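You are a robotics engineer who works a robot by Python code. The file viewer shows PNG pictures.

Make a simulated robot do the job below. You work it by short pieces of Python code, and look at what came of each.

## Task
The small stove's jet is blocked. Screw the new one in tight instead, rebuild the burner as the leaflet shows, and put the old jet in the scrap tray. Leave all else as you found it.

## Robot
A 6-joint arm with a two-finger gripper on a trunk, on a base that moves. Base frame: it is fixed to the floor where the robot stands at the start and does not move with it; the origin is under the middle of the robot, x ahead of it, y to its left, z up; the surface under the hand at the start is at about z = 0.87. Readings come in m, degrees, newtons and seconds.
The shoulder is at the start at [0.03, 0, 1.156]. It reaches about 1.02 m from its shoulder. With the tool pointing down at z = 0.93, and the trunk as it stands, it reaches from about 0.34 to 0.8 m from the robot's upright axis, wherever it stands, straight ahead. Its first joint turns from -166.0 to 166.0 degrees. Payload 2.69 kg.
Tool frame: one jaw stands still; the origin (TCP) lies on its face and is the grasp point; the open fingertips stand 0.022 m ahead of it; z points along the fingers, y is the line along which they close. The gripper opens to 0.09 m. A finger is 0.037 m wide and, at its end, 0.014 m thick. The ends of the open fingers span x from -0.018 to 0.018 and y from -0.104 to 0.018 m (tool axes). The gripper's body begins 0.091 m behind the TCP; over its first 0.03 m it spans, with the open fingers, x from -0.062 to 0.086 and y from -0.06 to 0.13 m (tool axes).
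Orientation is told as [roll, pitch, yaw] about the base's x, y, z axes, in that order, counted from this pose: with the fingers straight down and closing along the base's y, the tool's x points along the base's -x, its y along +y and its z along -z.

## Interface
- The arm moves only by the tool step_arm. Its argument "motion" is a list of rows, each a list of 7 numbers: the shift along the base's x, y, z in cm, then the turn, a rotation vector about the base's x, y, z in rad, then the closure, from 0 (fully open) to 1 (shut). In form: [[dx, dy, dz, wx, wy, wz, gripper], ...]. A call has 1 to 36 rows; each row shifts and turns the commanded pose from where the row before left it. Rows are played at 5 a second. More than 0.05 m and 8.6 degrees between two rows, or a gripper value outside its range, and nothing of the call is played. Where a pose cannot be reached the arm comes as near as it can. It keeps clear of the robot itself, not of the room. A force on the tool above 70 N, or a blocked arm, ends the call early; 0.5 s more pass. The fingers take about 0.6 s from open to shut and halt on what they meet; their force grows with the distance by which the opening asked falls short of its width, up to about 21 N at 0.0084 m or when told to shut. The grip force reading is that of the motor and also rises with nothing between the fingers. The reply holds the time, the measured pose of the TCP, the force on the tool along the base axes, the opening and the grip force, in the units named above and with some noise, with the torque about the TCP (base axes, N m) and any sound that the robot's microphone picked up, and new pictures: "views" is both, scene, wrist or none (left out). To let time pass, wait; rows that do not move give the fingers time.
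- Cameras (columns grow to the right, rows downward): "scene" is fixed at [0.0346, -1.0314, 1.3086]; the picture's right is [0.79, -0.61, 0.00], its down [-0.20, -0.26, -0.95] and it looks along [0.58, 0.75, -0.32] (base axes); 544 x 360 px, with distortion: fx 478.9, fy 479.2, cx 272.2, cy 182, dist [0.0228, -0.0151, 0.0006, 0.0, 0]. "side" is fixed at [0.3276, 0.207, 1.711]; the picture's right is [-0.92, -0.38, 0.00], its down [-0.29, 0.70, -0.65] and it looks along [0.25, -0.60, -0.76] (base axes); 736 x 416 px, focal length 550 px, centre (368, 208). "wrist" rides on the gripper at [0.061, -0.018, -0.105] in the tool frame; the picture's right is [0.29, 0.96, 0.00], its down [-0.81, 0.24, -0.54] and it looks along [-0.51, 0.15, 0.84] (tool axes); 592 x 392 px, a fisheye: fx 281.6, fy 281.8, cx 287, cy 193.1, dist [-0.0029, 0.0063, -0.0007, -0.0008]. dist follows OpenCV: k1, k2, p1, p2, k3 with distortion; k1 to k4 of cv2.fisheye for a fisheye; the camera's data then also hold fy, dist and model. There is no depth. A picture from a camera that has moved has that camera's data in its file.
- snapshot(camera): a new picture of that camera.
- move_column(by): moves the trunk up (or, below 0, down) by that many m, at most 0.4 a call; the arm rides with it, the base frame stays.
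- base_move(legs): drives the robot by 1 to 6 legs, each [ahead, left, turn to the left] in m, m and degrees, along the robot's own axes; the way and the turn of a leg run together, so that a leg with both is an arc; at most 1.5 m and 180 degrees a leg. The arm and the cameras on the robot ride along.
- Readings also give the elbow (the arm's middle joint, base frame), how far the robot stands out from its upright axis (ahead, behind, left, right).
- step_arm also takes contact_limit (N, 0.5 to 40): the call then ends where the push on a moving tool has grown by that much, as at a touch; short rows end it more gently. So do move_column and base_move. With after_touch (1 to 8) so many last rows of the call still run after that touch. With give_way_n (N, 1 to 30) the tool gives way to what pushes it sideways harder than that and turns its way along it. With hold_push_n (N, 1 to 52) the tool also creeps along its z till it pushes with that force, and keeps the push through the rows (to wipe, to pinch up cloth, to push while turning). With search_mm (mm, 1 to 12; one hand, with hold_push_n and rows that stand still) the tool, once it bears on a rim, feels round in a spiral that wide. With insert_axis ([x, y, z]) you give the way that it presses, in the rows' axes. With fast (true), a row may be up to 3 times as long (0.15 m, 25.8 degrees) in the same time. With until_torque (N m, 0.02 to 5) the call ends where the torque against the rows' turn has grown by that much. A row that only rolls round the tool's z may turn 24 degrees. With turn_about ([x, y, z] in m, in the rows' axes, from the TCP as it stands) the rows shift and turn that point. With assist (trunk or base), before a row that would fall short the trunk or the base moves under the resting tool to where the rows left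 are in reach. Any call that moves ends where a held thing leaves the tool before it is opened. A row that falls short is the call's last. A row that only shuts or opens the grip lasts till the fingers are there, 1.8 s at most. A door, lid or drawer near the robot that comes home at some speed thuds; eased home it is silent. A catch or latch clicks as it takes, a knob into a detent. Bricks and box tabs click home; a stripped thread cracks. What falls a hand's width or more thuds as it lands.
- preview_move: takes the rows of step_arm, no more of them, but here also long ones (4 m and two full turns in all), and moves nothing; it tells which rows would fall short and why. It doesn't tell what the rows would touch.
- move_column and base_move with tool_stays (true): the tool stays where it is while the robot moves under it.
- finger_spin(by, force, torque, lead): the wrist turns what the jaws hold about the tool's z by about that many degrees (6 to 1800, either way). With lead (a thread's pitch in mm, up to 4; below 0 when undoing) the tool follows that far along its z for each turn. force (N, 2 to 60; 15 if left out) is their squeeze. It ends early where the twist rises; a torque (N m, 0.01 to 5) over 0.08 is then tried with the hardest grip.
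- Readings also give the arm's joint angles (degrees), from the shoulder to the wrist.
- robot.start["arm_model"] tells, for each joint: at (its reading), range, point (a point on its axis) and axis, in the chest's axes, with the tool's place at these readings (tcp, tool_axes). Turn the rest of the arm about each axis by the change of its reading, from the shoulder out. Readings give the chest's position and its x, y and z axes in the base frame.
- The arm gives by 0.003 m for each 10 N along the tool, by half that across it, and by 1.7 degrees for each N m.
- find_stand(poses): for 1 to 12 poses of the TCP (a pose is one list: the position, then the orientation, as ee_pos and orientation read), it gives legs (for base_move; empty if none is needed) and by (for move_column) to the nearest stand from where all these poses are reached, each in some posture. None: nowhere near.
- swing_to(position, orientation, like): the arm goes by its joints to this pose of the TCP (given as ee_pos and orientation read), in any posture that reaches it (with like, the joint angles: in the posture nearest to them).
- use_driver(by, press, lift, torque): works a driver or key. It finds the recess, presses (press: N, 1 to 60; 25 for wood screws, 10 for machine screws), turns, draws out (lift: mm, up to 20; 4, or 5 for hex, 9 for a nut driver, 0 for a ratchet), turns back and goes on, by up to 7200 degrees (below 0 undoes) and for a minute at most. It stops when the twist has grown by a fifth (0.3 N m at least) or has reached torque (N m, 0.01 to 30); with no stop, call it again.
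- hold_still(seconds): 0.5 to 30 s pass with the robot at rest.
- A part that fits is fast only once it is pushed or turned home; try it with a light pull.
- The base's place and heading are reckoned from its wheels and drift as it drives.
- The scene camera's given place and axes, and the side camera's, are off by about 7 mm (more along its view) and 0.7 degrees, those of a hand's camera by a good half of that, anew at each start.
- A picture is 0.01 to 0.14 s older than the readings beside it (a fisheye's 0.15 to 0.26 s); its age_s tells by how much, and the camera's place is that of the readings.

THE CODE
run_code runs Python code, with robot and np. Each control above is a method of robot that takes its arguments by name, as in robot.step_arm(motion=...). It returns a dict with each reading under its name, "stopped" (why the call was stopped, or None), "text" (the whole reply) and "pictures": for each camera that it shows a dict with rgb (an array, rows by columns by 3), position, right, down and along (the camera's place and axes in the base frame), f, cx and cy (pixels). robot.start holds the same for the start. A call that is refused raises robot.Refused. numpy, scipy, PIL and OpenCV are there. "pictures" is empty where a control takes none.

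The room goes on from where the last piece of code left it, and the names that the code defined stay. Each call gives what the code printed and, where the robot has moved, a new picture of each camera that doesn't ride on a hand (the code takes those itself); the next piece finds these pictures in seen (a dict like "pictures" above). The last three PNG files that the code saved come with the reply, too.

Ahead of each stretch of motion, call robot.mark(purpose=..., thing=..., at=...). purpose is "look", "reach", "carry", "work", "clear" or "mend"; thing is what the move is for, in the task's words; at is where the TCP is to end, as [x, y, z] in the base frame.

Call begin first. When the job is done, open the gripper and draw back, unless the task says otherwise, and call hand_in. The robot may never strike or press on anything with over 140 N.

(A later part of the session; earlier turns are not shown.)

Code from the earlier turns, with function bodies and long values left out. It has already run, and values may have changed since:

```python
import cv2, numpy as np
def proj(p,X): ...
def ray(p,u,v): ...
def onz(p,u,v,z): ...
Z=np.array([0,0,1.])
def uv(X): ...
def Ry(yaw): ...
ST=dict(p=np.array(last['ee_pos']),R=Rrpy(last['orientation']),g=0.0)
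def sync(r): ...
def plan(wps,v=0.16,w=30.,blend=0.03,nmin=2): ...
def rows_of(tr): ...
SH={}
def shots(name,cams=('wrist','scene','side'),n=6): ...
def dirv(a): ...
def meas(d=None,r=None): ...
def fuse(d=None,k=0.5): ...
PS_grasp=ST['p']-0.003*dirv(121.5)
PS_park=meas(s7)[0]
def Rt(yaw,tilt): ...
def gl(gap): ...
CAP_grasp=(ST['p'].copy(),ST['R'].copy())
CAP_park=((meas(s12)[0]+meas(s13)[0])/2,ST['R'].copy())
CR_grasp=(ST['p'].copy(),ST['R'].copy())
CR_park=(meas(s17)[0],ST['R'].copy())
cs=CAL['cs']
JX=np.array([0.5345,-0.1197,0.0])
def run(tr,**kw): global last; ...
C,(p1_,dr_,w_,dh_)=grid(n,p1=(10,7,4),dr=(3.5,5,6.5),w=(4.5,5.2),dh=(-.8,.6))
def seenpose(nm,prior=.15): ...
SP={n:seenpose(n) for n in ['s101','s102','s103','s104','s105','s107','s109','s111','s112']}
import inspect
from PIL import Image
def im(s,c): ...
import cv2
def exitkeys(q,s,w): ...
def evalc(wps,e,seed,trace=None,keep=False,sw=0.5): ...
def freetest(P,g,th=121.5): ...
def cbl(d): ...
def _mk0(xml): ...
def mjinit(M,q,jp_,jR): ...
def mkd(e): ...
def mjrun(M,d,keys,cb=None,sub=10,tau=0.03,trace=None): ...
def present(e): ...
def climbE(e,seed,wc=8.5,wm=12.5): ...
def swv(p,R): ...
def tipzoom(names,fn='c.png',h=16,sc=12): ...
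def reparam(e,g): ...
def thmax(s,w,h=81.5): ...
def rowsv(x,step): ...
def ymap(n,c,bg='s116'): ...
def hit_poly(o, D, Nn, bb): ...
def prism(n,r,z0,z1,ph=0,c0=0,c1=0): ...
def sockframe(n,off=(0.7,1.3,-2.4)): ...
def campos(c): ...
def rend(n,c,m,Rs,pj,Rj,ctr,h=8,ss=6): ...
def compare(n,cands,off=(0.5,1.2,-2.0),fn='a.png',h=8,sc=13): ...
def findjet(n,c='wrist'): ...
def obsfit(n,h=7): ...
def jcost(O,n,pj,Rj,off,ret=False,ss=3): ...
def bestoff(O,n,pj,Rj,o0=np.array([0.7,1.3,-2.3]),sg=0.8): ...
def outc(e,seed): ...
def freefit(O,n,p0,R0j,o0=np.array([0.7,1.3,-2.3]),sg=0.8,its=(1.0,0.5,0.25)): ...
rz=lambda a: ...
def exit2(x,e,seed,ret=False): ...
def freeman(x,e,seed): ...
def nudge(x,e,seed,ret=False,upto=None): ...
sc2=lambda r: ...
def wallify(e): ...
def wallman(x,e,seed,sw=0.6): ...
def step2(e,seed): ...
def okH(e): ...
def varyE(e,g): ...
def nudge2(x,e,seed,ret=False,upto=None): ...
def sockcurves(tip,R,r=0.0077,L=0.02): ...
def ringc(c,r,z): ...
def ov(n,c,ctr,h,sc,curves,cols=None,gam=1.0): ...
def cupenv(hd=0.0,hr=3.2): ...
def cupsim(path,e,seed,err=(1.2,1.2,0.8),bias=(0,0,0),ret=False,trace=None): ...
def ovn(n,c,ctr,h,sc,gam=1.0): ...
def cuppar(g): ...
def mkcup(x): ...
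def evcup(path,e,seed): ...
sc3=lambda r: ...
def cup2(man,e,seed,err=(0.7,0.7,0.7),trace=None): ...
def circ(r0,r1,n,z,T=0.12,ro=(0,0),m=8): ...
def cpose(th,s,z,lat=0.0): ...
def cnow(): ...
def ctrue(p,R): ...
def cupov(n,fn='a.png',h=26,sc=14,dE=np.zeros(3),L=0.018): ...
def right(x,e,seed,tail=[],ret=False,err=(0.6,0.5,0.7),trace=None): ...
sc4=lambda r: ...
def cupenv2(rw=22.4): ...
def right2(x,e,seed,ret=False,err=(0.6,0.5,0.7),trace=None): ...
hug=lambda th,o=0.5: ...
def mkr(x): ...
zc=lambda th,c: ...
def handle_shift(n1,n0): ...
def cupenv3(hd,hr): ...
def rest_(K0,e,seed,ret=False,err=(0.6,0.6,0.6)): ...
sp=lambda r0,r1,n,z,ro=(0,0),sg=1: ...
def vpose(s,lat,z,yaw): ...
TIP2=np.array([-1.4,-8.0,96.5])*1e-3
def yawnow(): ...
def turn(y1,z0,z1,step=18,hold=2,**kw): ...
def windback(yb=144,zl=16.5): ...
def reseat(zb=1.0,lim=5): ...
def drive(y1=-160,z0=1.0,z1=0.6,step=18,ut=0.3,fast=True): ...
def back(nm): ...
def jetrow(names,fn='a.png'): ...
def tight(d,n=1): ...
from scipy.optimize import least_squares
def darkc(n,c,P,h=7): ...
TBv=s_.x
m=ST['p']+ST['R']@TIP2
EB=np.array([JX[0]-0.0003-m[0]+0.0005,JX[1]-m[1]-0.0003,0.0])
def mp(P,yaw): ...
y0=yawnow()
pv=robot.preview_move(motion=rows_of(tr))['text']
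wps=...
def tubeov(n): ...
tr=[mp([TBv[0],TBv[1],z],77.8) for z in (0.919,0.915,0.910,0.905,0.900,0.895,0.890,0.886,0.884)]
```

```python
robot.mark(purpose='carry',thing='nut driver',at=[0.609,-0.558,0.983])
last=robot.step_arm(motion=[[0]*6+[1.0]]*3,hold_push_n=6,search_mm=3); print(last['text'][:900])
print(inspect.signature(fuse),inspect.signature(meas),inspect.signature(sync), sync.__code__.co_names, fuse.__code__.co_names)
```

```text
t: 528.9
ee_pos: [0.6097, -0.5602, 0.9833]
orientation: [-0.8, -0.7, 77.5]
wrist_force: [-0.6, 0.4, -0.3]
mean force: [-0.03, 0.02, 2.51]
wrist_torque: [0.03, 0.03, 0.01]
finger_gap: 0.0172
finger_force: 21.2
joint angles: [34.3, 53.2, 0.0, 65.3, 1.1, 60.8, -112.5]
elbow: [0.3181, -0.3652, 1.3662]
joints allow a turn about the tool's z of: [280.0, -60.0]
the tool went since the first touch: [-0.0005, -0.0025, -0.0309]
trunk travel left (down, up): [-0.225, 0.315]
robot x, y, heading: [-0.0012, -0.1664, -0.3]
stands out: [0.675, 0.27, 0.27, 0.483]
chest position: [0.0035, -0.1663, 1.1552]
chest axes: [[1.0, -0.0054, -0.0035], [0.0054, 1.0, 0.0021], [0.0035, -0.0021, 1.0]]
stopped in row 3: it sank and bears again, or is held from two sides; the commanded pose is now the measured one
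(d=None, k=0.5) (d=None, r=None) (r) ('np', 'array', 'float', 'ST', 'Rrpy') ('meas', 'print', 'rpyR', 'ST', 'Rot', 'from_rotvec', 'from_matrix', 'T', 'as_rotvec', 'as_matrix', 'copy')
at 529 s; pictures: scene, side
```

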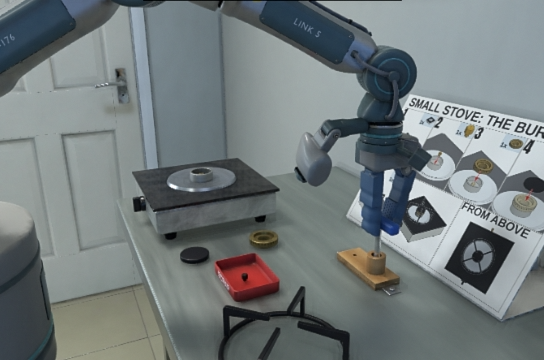

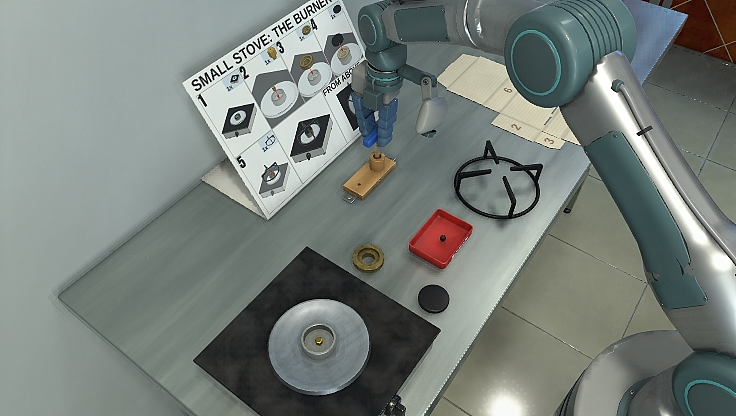

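```python
sync(last); ST['g']=1.0
shots('s143')
print(CR_park,CR_grasp,CAP_park,CAP_grasp,PS_park,PS_grasp)
def regshift(n1,n0,c,P,h):
    px=np.ravel(proj(cs[c],P)); x,y=int(round(px[0])),int(round(px[1]))
    f=lambda n: cv2.GaussianBlur(SH[n][c]['rgb'].astype(np.float32).mean(2),(0,0),0.7)[max(0,y-h):y+h,x-h:x+h]
    W=np.eye(2,3,dtype=np.float32)
    try: cc,W=cv2.findTransformECC(f(n0),f(n1),W,cv2.MOTION_TRANSLATION,(3,100,1e-6),None,1)
    except Exception: return None
    return np.round(W[:,2],2),round(cc,3)
for nm,P,h in (('crown',np.array([0.546,-0.338,0.88]),18),('cap',np.array([0.41,-0.306,0.878]),18),('support',np.array([0.36,-0.60,0.90]),40)):
    print(nm,[(n0,c,regshift('s143',n0,c,P,h)) for n0 in ('s20',) for c in ('side','scene')])
cc=np.array([0.546,-0.338,0.88])
Image.fromarray(np.vstack([np.hstack([ov(n,c,cc,30,8,[]) for n in ('s17','s20','s143')]) for c in ('side','scene')])).save('a.png')
Image.fromarray(np.hstack([im(n,'wrist')[60:300,100:380] for n in ('s14','s15','s16','s17')])).resize((1680,360),Image.LANCZOS).save('b.png')
print(gl(0.07),gl(0.048),gl(0.03))
```

```text
(array([ 0.5227, -0.3266,  0.9009]), array([[-0.4726, -0.8675, -0.1554],
       [-0.8813,  0.4655,  0.0814],
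       [ 0.0017,  0.1754, -0.9845]])) (array([ 0.5106, -0.1074,  0.9955]), array([[-0.4701, -0.8692, -0.1537],
       [-0.8826,  0.4628,  0.0822],
       [-0.0003,  0.1743, -0.9847]])) (array([ 0.3873, -0.2943,  0.8996]), array([[-0.4648, -0.8715, -0.1561],
       [-0.8854,  0.4579,  0.08  ],
       [ 0.0017,  0.1754, -0.9845]])) (array([ 0.5128, -0.1079,  1.0063]), array([[-0.4676, -0.8706, -0.1532],
       [-0.8839,  0.4605,  0.0811],
       [-0.    ,  0.1733, -0.9849]])) [ 0.3253 -0.6387  0.9246] [ 0.4863 -0.1434  1.0049]
crown [('s20', 'side', (array([-0.,  0.], dtype=float32), 0.999)), ('s20', 'scene', (array([-0.02, -0.  ], dtype=float32), 1.0))]
cap [('s20', 'side', (array([0.  , 0.01], dtype=float32), 1.0)), ('s20', 'scene', (array([0.01, 0.02], dtype=float32), 1.0))]
support [('s20', 'side', (array([-0.01, -0.  ], dtype=float32), 1.0)), ('s20', 'scene', (array([ 0.01, -0.  ], dtype=float32), 0.999))]
0.22308546059933398 0.46725860155382903 0.6670366259711431
at 529 s; pictures: a.png, b.png
```

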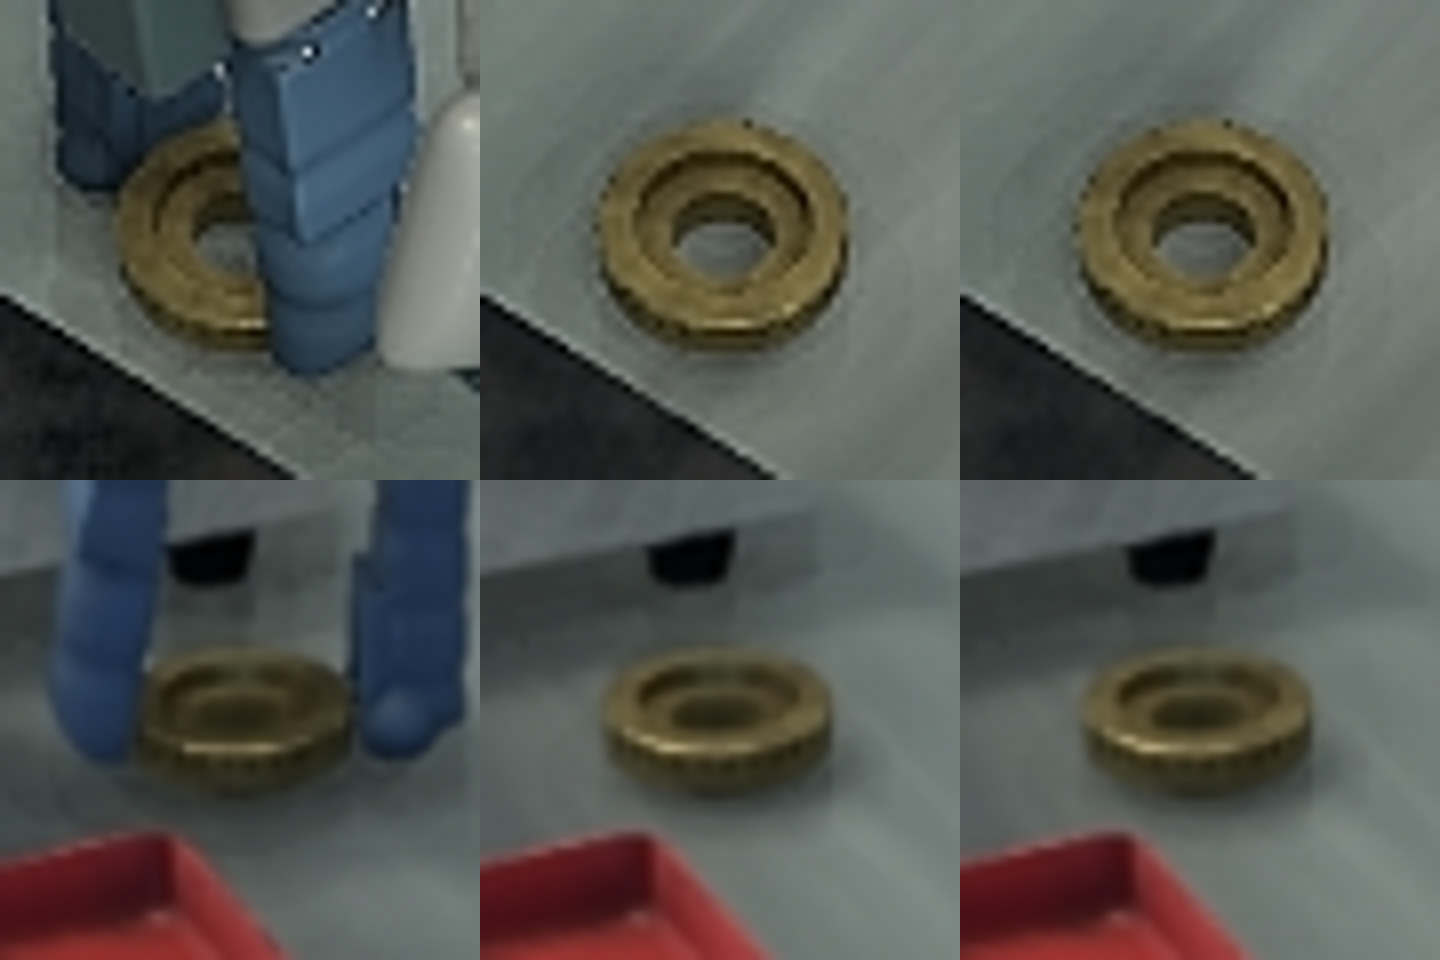

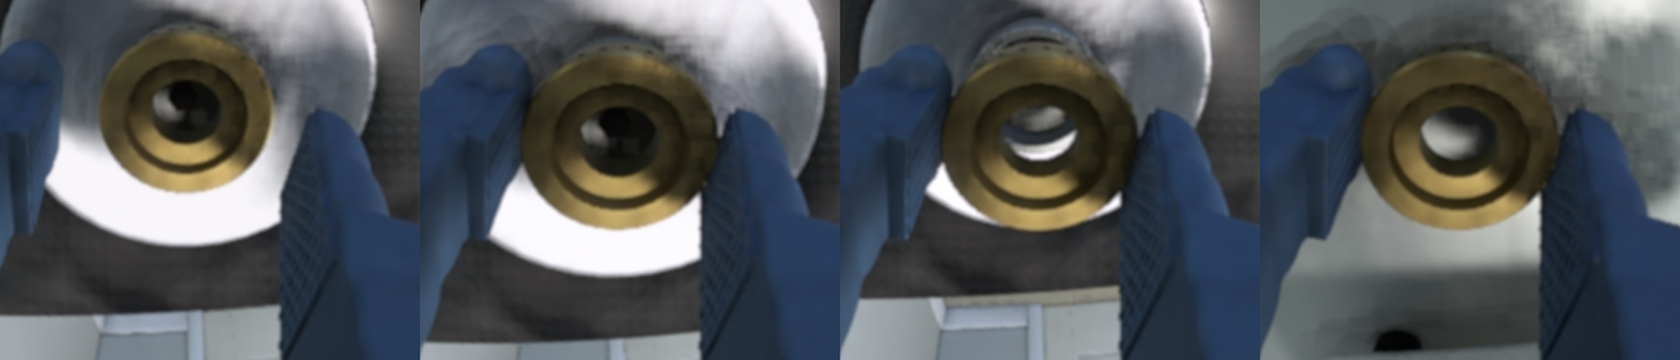

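```python
p0=ST['p'].copy(); R_=ST['R'].copy(); yt=R_[:,1]
robot.mark(purpose='clear',thing='nut driver',at=[float(x) for x in p0+yt*0.003])
run([(p0+yt*0.001,R_,gl(0.016)),(p0+yt*0.0025,R_,gl(0.023)),(p0+yt*0.0035,R_,gl(0.03))])
yh=dirv(152); RC=Rt(62,10)
pa=CR_park[0]+yh*0.004
wps=[(p0+yt*0.0035+Z*0.058,Ry(77.5),gl(0.045)),(np.array([0.575,-0.46,1.035]),Rt(70,4),gl(0.06)),(pa+Z*0.055,RC,gl(0.069)),(pa+Z*0.02,RC,gl(0.069))]
tr=plan(wps,v=0.16,w=30,blend=0.02)
print([np.round(t[0],3).tolist() for t in tr[:6]])
pv=robot.preview_move(motion=rows_of(tr))['text']; print(pv,len(tr))
robot.mark(purpose='reach',thing='burner crown',at=[float(x) for x in CR_park[0]])
run(tr); shots('s144')
Image.fromarray(np.hstack([im(n,'wrist')[60:300,100:380] for n in ('s14','s144')])).resize((1680,720),Image.LANCZOS).save('a.png')
print(SH['s14']['r']['ee_pos'],np.array(SH['s14']['r']['ee_pos'])-CR_grasp[0],np.array(last['ee_pos'])-CR_park[0])
```

```text
t 530.0 pos [0.6059, -0.5582, 0.9819] ori [-0.9, -0.6, 77.5] F [-0.1, 0.4, -0.8] T [-0.01, 0.05, 0.04] gap 0.0296 gf 0.0 J [34.4, 52.3, 0.0, 67.0, 1.1, 59.8, -112.7] stop None
   > joints allow a turn about the tool's z of: [280.0, -60.0]
   cmd [ 0.6063 -0.5594  0.9833] [-0.8 -0.7 77.5] err mm [-0.3834  1.242  -1.3511]
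[[0.606, -0.559, 0.99], [0.606, -0.559, 1.01], [0.605, -0.557, 1.032], [0.6, -0.541, 1.04], [0.593, -0.516, 1.039], [0.585, -0.491, 1.037]]
every row is in reach 16
t 533.9 pos [0.5199, -0.3248, 0.92] ori [9.8, 0.1, 62.0] F [1.1, -0.1, -0.5] T [-0.03, 0.02, 0.04] gap 0.0679 gf 0.0 J [18.5, 41.5, 0.0, 102.0, 2.0, 46.1, -82.3] stop None
   > joints allow a turn about the tool's z of: [250.0, -90.0]
   cmd [ 0.5191 -0.3247  0.9209] [10.  0. 62.] err mm [ 0.758  -0.1087 -0.9463]
[0.508, -0.1048, 1.0149] [-0.0026  0.0026  0.0194] [-0.0028  0.0018  0.0191]
at 534 s; pictures: scene, side, a.png
```

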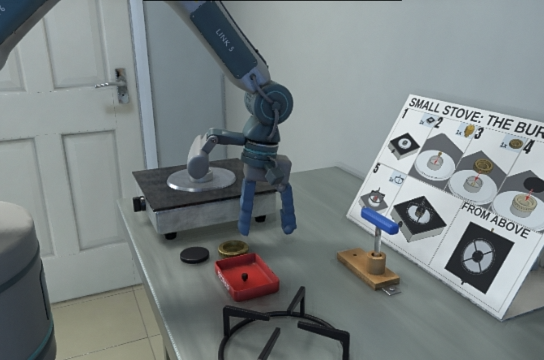

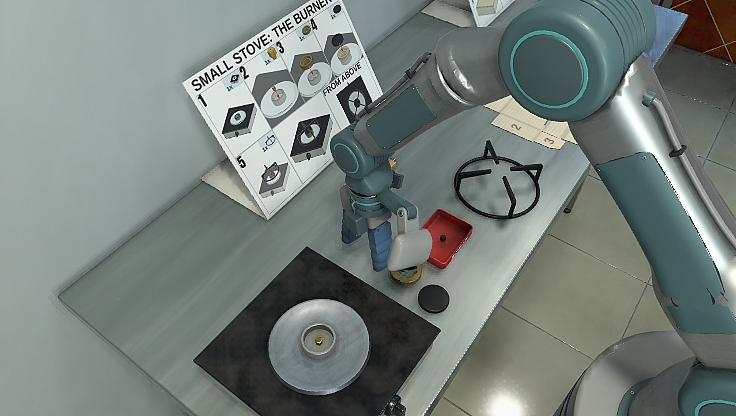

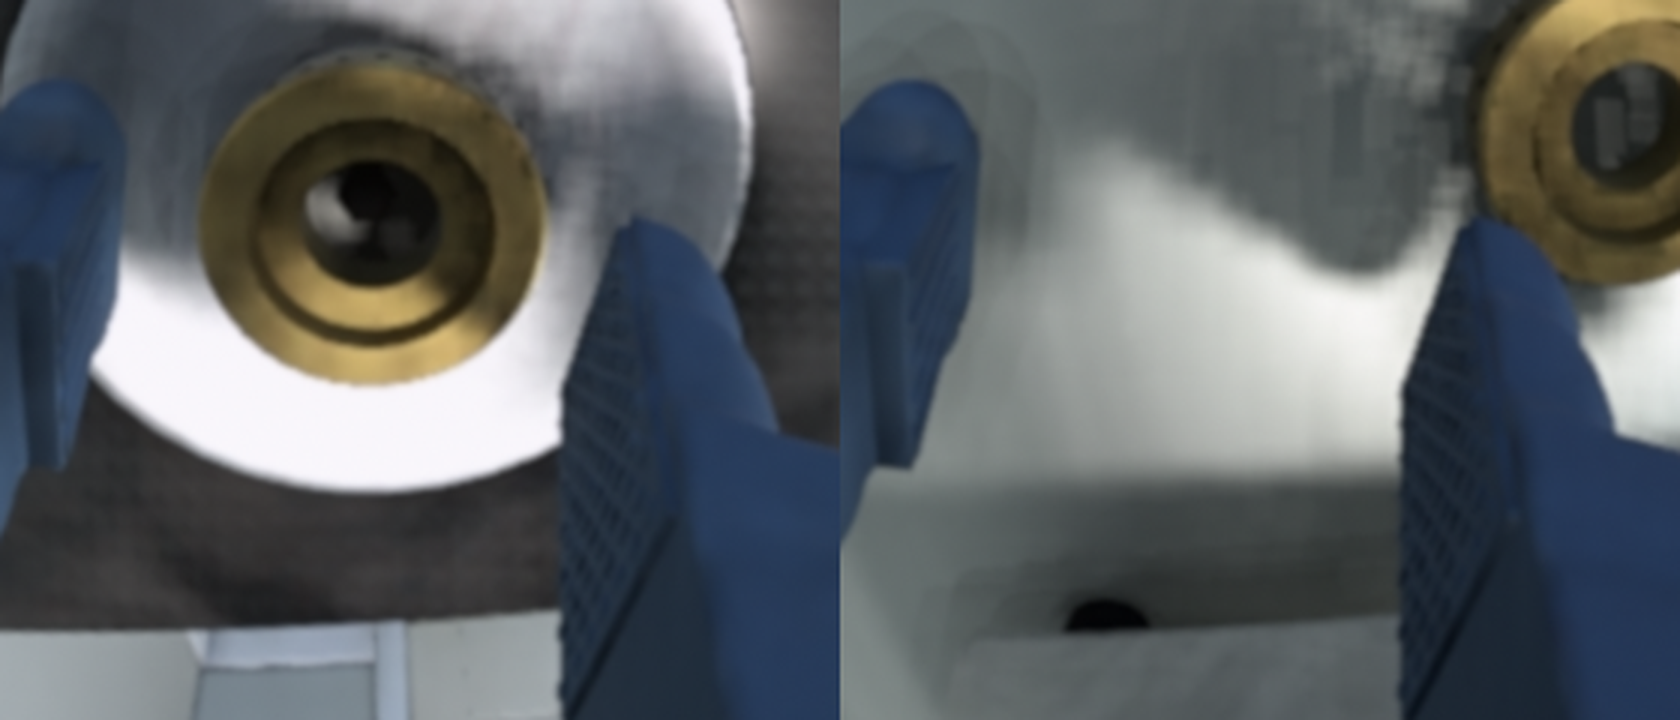

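```python
print(last['text'])
for t in tr: print(np.round(t[0],4),round(t[2],2))
cc=np.array([0.48,-0.33,0.88])
Image.fromarray(np.vstack([np.hstack([ov(n,c,cc,60,6,[]) for n in ('s143','s144')]) for c in ('side','scene')])).save('a.png')
Image.fromarray(im('s144','wrist')).resize((1480,980),Image.LANCZOS).save('b.png')
```

```text
t: 533.9
ee_pos: [0.5199, -0.3248, 0.92]
orientation: [9.8, 0.1, 62.0]
wrist_force: [1.1, -0.1, -0.5]
wrist_torque: [-0.03, 0.02, 0.04]
finger_gap: 0.0679
finger_force: 0.0
joint angles: [18.5, 41.5, 0.0, 102.0, 2.0, 46.1, -82.3]
elbow: [0.3138, -0.2607, 1.4326]
joints allow a turn about the tool's z of: [250.0, -90.0]
trunk travel left (down, up): [-0.225, 0.315]
robot x, y, heading: [-0.0012, -0.1664, -0.3]
stands out: [0.618, 0.27, 0.27, 0.27]
chest position: [0.0031, -0.1642, 1.1554]
chest axes: [[1.0, -0.0054, -0.0033], [0.0054, 1.0, 0.001], [0.0033, -0.001, 1.0]]
[ 0.6063 -0.5594  0.9905] 0.65
[ 0.6063 -0.5594  1.0095] 0.59
[ 0.6055 -0.5568  1.0319] 0.52
[ 0.6004 -0.5406  1.04  ] 0.47
[ 0.5925 -0.5157  1.0385] 0.43
[ 0.5847 -0.4908  1.0369] 0.39
[ 0.5767 -0.4663  1.0342] 0.34
[ 0.5683 -0.4437  1.0255] 0.32
[ 0.5595 -0.4225  1.0131] 0.31
[ 0.5507 -0.4012  1.0006] 0.29
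[ 0.5419 -0.3799  0.9882] 0.27
[ 0.5332 -0.3586  0.9758] 0.26
[ 0.5245 -0.3377  0.9631] 0.24
[ 0.5197 -0.3261  0.9454] 0.23
[ 0.5191 -0.3247  0.9276] 0.23
[ 0.5191 -0.3247  0.9209] 0.23
at 534 s; pictures: a.png, b.png
```

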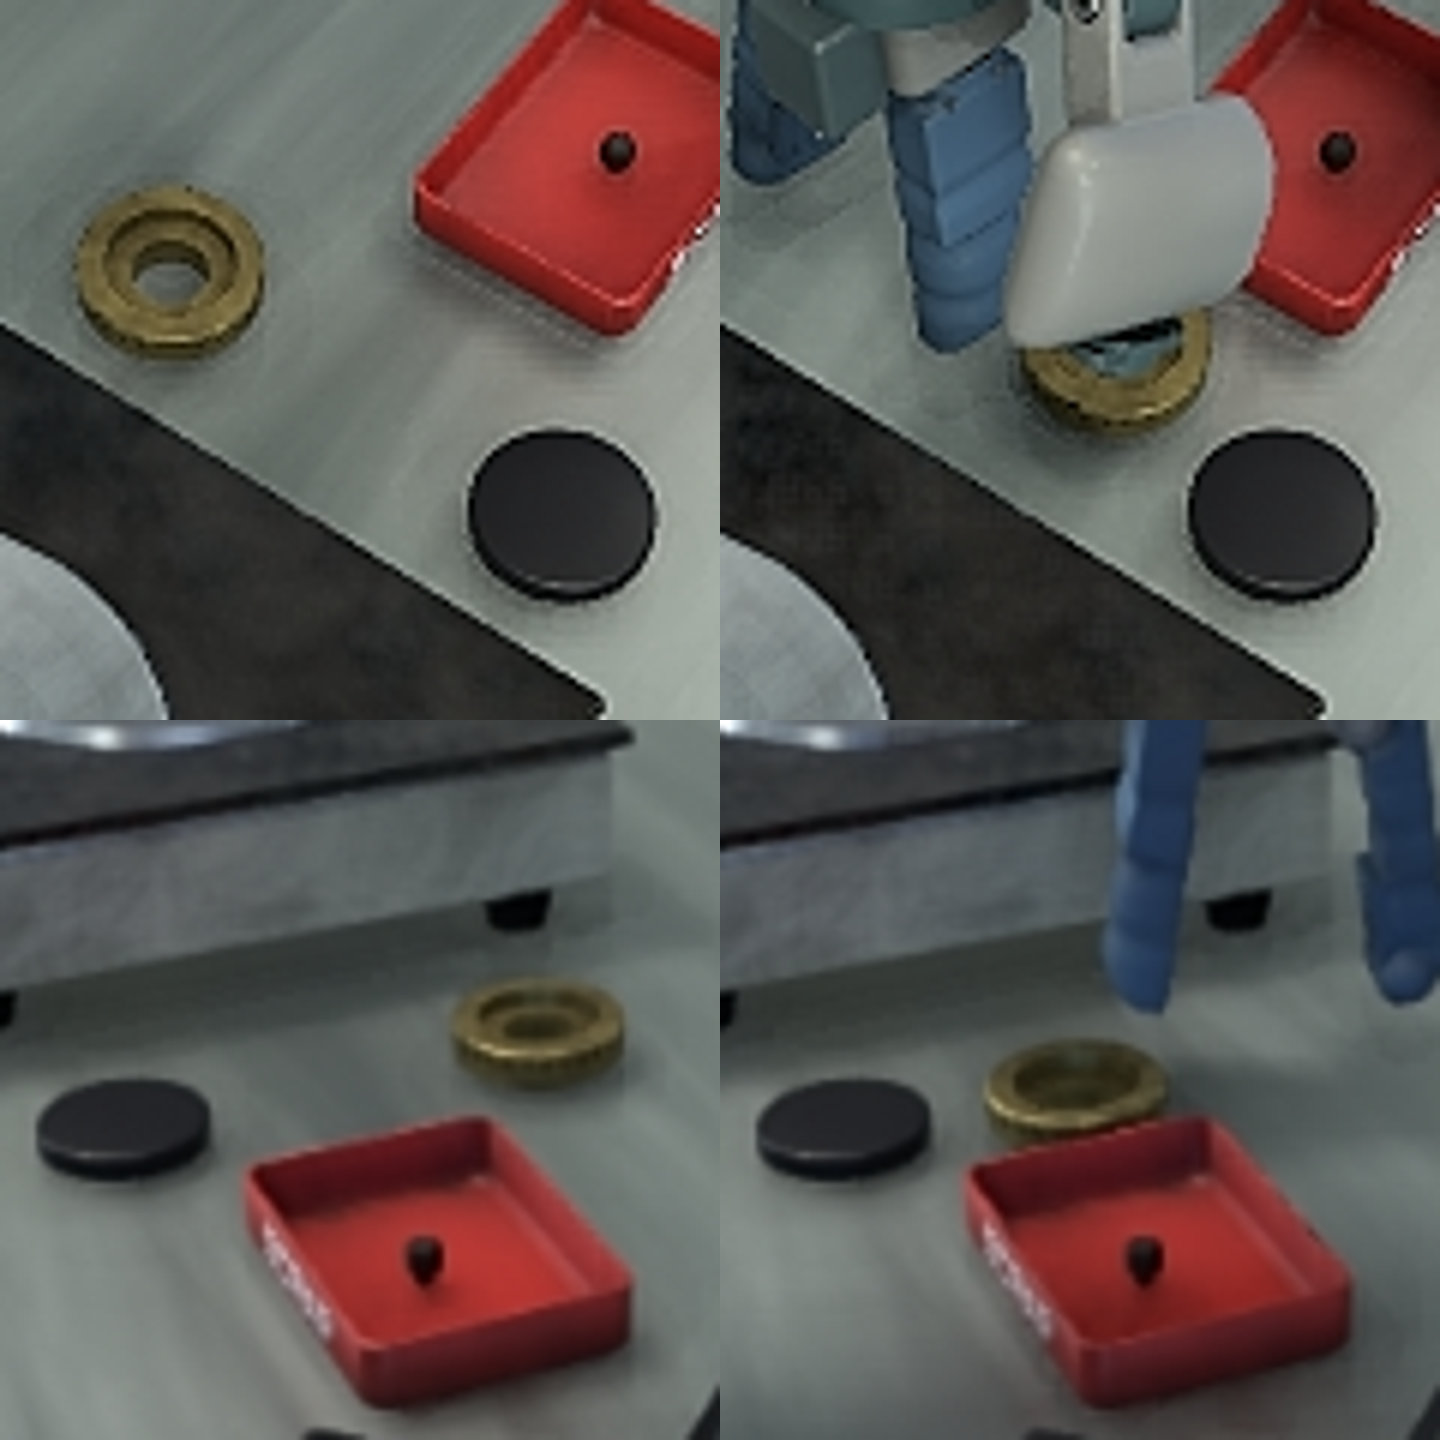

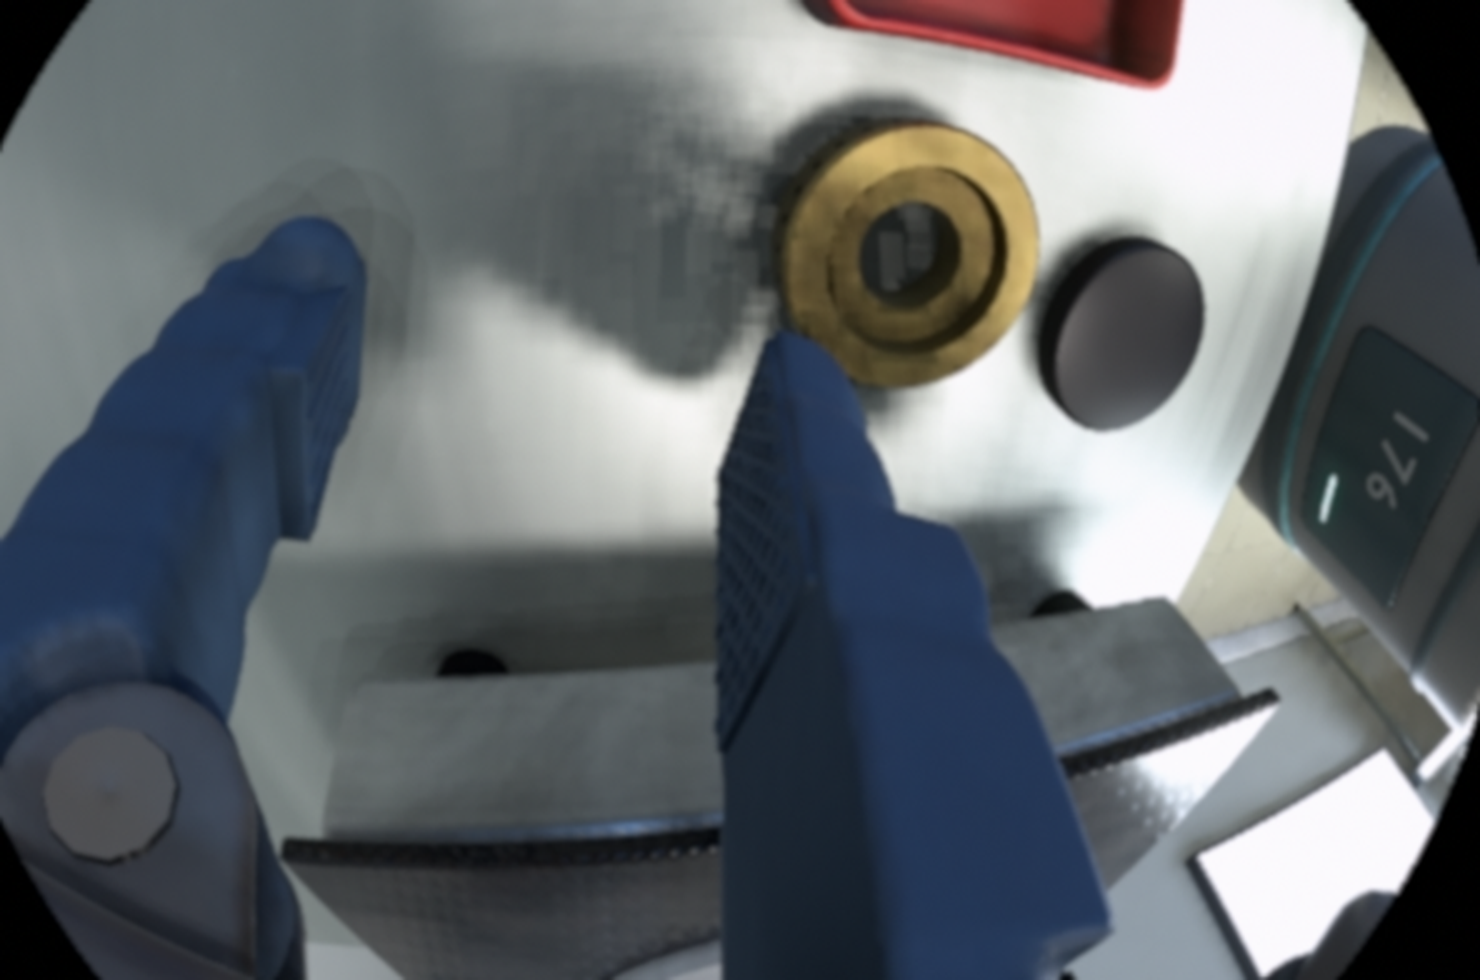

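```python
shots('s145')
cc=np.array([0.478,-0.325,0.885])
print([regshift('s145','s144',c,cc,20) for c in ('side','scene')], SH['s145']['r']['t'])
a=np.hstack([ov('s145',c,cc,24,15,[],gam=0.7) for c in ('side','scene')]); b=np.hstack([ov('s143',c,np.array([0.548,-0.338,0.885]),24,15,[],gam=0.7) for c in ('side','scene')])
Image.fromarray(np.vstack([a,b])).save('a.png')
Image.fromarray(im('s145','wrist')[20:180,290:450]).resize((1120,1120),Image.BICUBIC).save('b.png')
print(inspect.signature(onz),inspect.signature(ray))
```

```text
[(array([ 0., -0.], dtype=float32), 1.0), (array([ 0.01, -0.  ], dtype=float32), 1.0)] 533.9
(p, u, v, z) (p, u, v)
at 534 s; pictures: a.png, b.png
```

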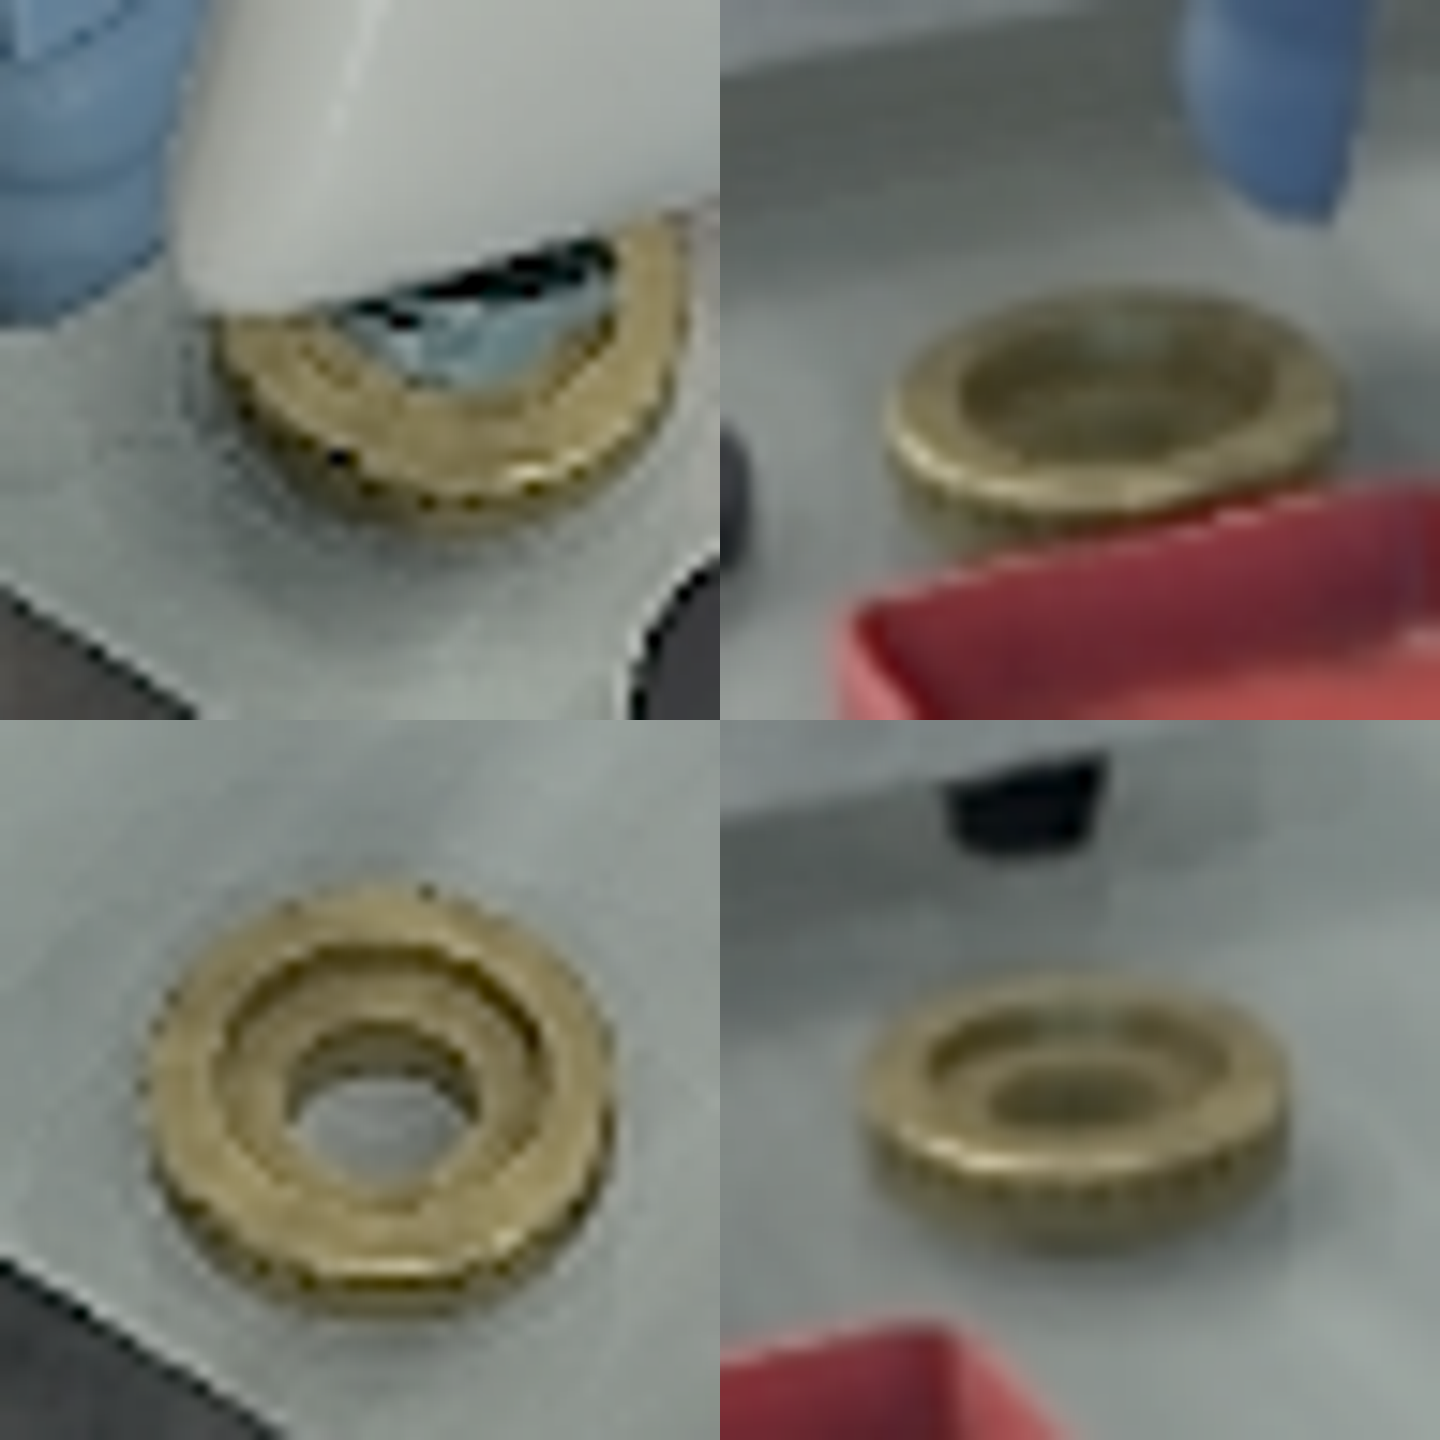

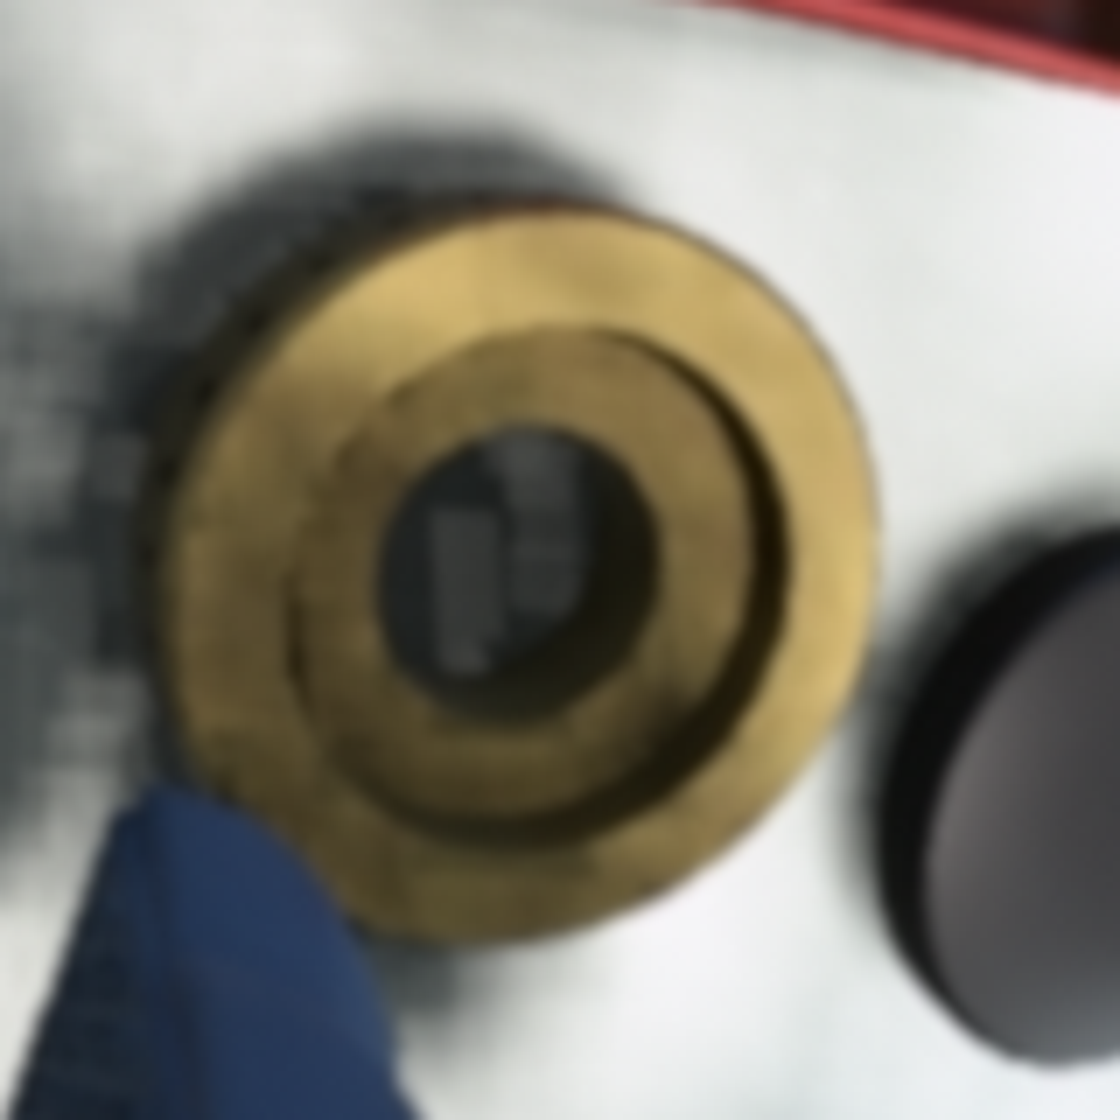

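```python
pts=np.array([(560,210),(700,235),(800,305),(865,420),(880,540),(850,680),(780,800),(650,900),(500,945),(175,620),(185,480),(250,360),(340,280),(440,230)])/7-0.5+[290,20]
cw=SH['s145']['wrist']
def circfit(cam,pts,z):
    P=np.array([onz(cam,u,v,z) for u,v in pts]); s=least_squares(lambda x: np.hypot(P[:,0]-x[0],P[:,1]-x[1])-x[2],[*P[:,:2].mean(0),0.027]); return np.round(s.x,4),round(float(np.std(s.fun))*1e3,2)
for z in (0.885,0.889,0.893): print(z,circfit(cw,pts,z))
def brassc(n,c,P,h):
    cam=cs[c] if c!='wrist' else SH[n][c]; px=np.ravel(proj(cam,P)); return px
# overlay in the fixed cameras, old and new place
old=np.array([0.5480,-0.3395]); 
def cring(c,z=0.8885): return [ringc(c,0.0272,z),ringc(c,0.0185,z)]
cn=circfit(cw,pts,0.889)[0][:2]
print(CR_park[0][:2]+(np.array(C[:2])-CR_grasp[0][:2]))
co=CR_park[0][:2]+(np.array(C[:2])-CR_grasp[0][:2])
a=np.hstack([ov('s145',c,np.r_[cn,0.885],24,15,cring(cn),gam=0.7) for c in ('side','scene')]); b=np.hstack([ov('s143',c,np.r_[co,0.885],24,15,cring(co),gam=0.7) for c in ('side','scene')])
Image.fromarray(np.vstack([a,b])).save('a.png')
print('uv new',uv(np.r_[cn,0]),'cap',uv(CAP_park[0]+np.r_[np.array(C[:2])-CAP_grasp[0][:2],0]))
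```

```text
0.885 (array([ 0.4659, -0.3421,  0.0308]), 0.32)
0.889 (array([ 0.4676, -0.3437,  0.0299]), 0.31)
0.893 (array([ 0.4693, -0.3453,  0.029 ]), 0.31)
Traceback (most recent call last):
  File "code359", line 13, in <module>
    print(CR_park[0][:2]+(np.array(C[:2])-CR_grasp[0][:2]))
                          ~~~~~~~~~~~~~~~^~~~~~~~~~~~~~~~
ValueError: operands could not be broadcast together with shapes (2,4) (2,)
at 534 s; pictures: none, as the robot has not moved
```

```python
CB=np.array([0.5346,-0.1192])
co=CR_park[0][:2]+(CB-CR_grasp[0][:2]); print(co)
# rim points of the top face read from the enlarged crops
def cpx(c,P,pp,h=24,sc=15):
    px=np.ravel(proj(cs[c],P)); return np.array(pp)/sc-0.5+[int(round(px[0]))-h,int(round(px[1]))-h]
new_sc=cpx('scene',np.array([0.478,-0.325,0.885]),np.array([(888,410),(930,345),(1020,300),(1130,283),(1250,305),(1330,355),(1348,400),(1300,460),(1200,495),(1090,505),(980,490),(910,455)])-[720,0])
new_sd=cpx('side',np.array([0.478,-0.325,0.885]),[(215,330),(255,400),(330,455),(440,490),(540,482),(625,425),(680,330),(686,260)])
old_sc=cpx('scene',np.array([0.548,-0.338,0.885]),np.array([(860,1085),(900,1020),(990,980),(1090,968),(1200,990),(1275,1040),(1290,1080),(1240,1140),(1140,1170),(1040,1175),(940,1155),(880,1120)])-[720,720])
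old_sd=cpx('side',np.array([0.548,-0.338,0.885]),np.array([(148,1090),(180,985),(270,905),(385,880),(500,915),(590,1000),(615,1090),(580,1190),(490,1262),(380,1282),(270,1255),(185,1185)])-[0,720])
def fit3(obs,x0,tilt=True):
    def f(x):
        n=np.array([x[4],x[5],1.0]) if tilt else Z; n=n/np.linalg.norm(n); r=[]
        for cam,pp,w in obs:
            for u,v in pp:
                dv=np.ravel(ray(cam,u,v)); o=np.array(cam['position']); P=o+dv*((x[:3]-o)@n)/(dv@n); r.append((np.linalg.norm(P-x[:3])-x[3])*1e3*w)
        return np.r_[r,x[4:]*0.1]
    s=least_squares(f,x0); return np.round(s.x,4),round(float(np.std(s.fun)),2)
print('old',fit3([(cs['scene'],old_sc,0.6),(cs['side'],old_sd,1)],[*co,0.889,0.028,0,0]))
print('new fixed',fit3([(cs['scene'],new_sc,0.6),(cs['side'],new_sd,1)],[0.47,-0.34,0.889,0.028,0,0]))
print('new all',fit3([(cs['scene'],new_sc,0.6),(cs['side'],new_sd,1),(cw,pts,1)],[0.47,-0.34,0.889,0.028,0,0]))
print('new wrist',fit3([(cw,pts,1)],[0.47,-0.34,0.889,0.028,0,0]))
```

```text
[ 0.5467 -0.3383]
old (array([ 0.5451, -0.3376,  0.888 ,  0.029 , -0.0389, -0.0091]), 0.51)
new fixed (array([ 0.4728, -0.3389,  0.8874,  0.0289, -0.011 , -0.026 ]), 0.36)
new all (array([ 0.4706, -0.342 ,  0.8894,  0.0305,  0.0203,  0.0303]), 1.84)
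new wrist (array([ 0.5236, -0.3972,  1.021 ,  0.    ,  0.    ,  0.    ]), 0.0)
at 534 s; pictures: none, as the robot has not moved
```

```python
cn=np.array([0.4728,-0.3389]); YC=106.3; yh2=dirv(YC+90); RC2=Rt(YC,10)
pg=np.r_[cn,0.9009]+yh2*0.0257
pa=pg+yh2*0.003
wps=[(ST['p']*0.5+pa*0.5+Z*0.026,Rt(84,10),gl(0.069)),(pa+Z*0.022,RC2,gl(0.068))]
tr=plan(wps,v=0.12,w=32,blend=0.03)
print([np.round(t[0],3).tolist() for t in tr])
pv=robot.preview_move(motion=rows_of(tr))['text']; print(pv,len(tr))
robot.mark(purpose='reach',thing='burner crown',at=[float(x) for x in pg])
run(tr); shots('s146')
Image.fromarray(np.hstack([im(n,'wrist')[60:300,100:380] for n in ('s14','s146')])).resize((1680,720),Image.LANCZOS).save('a.png')
Image.fromarray(im('s146','wrist')).resize((1184,784),Image.LANCZOS).save('b.png')
```

```text
[[0.516, -0.326, 0.922], [0.509, -0.328, 0.925], [0.5, -0.33, 0.929], [0.491, -0.333, 0.933], [0.482, -0.336, 0.934], [0.473, -0.339, 0.933], [0.464, -0.341, 0.93], [0.455, -0.344, 0.927], [0.448, -0.346, 0.924], [0.445, -0.347, 0.923]]
every row is in reach 10
t 536.1 pos [0.447, -0.3469, 0.9207] ori [9.6, -0.1, 106.1] F [0.8, 0.7, 0.2] T [0.01, -0.01, -0.02] gap 0.0679 gf 0.2 J [20.5, 35.2, 0.0, 115.6, -9.3, 37.2, -119.0] stop None
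   > joints allow a turn about the tool's z of: [290.0, -50.0]
   cmd [ 0.4453 -0.347   0.9229] [ 10.    0.  106.3] err mm [ 1.7464  0.0551 -2.2   ]
at 536 s; pictures: scene, side, a.png, b.png
```

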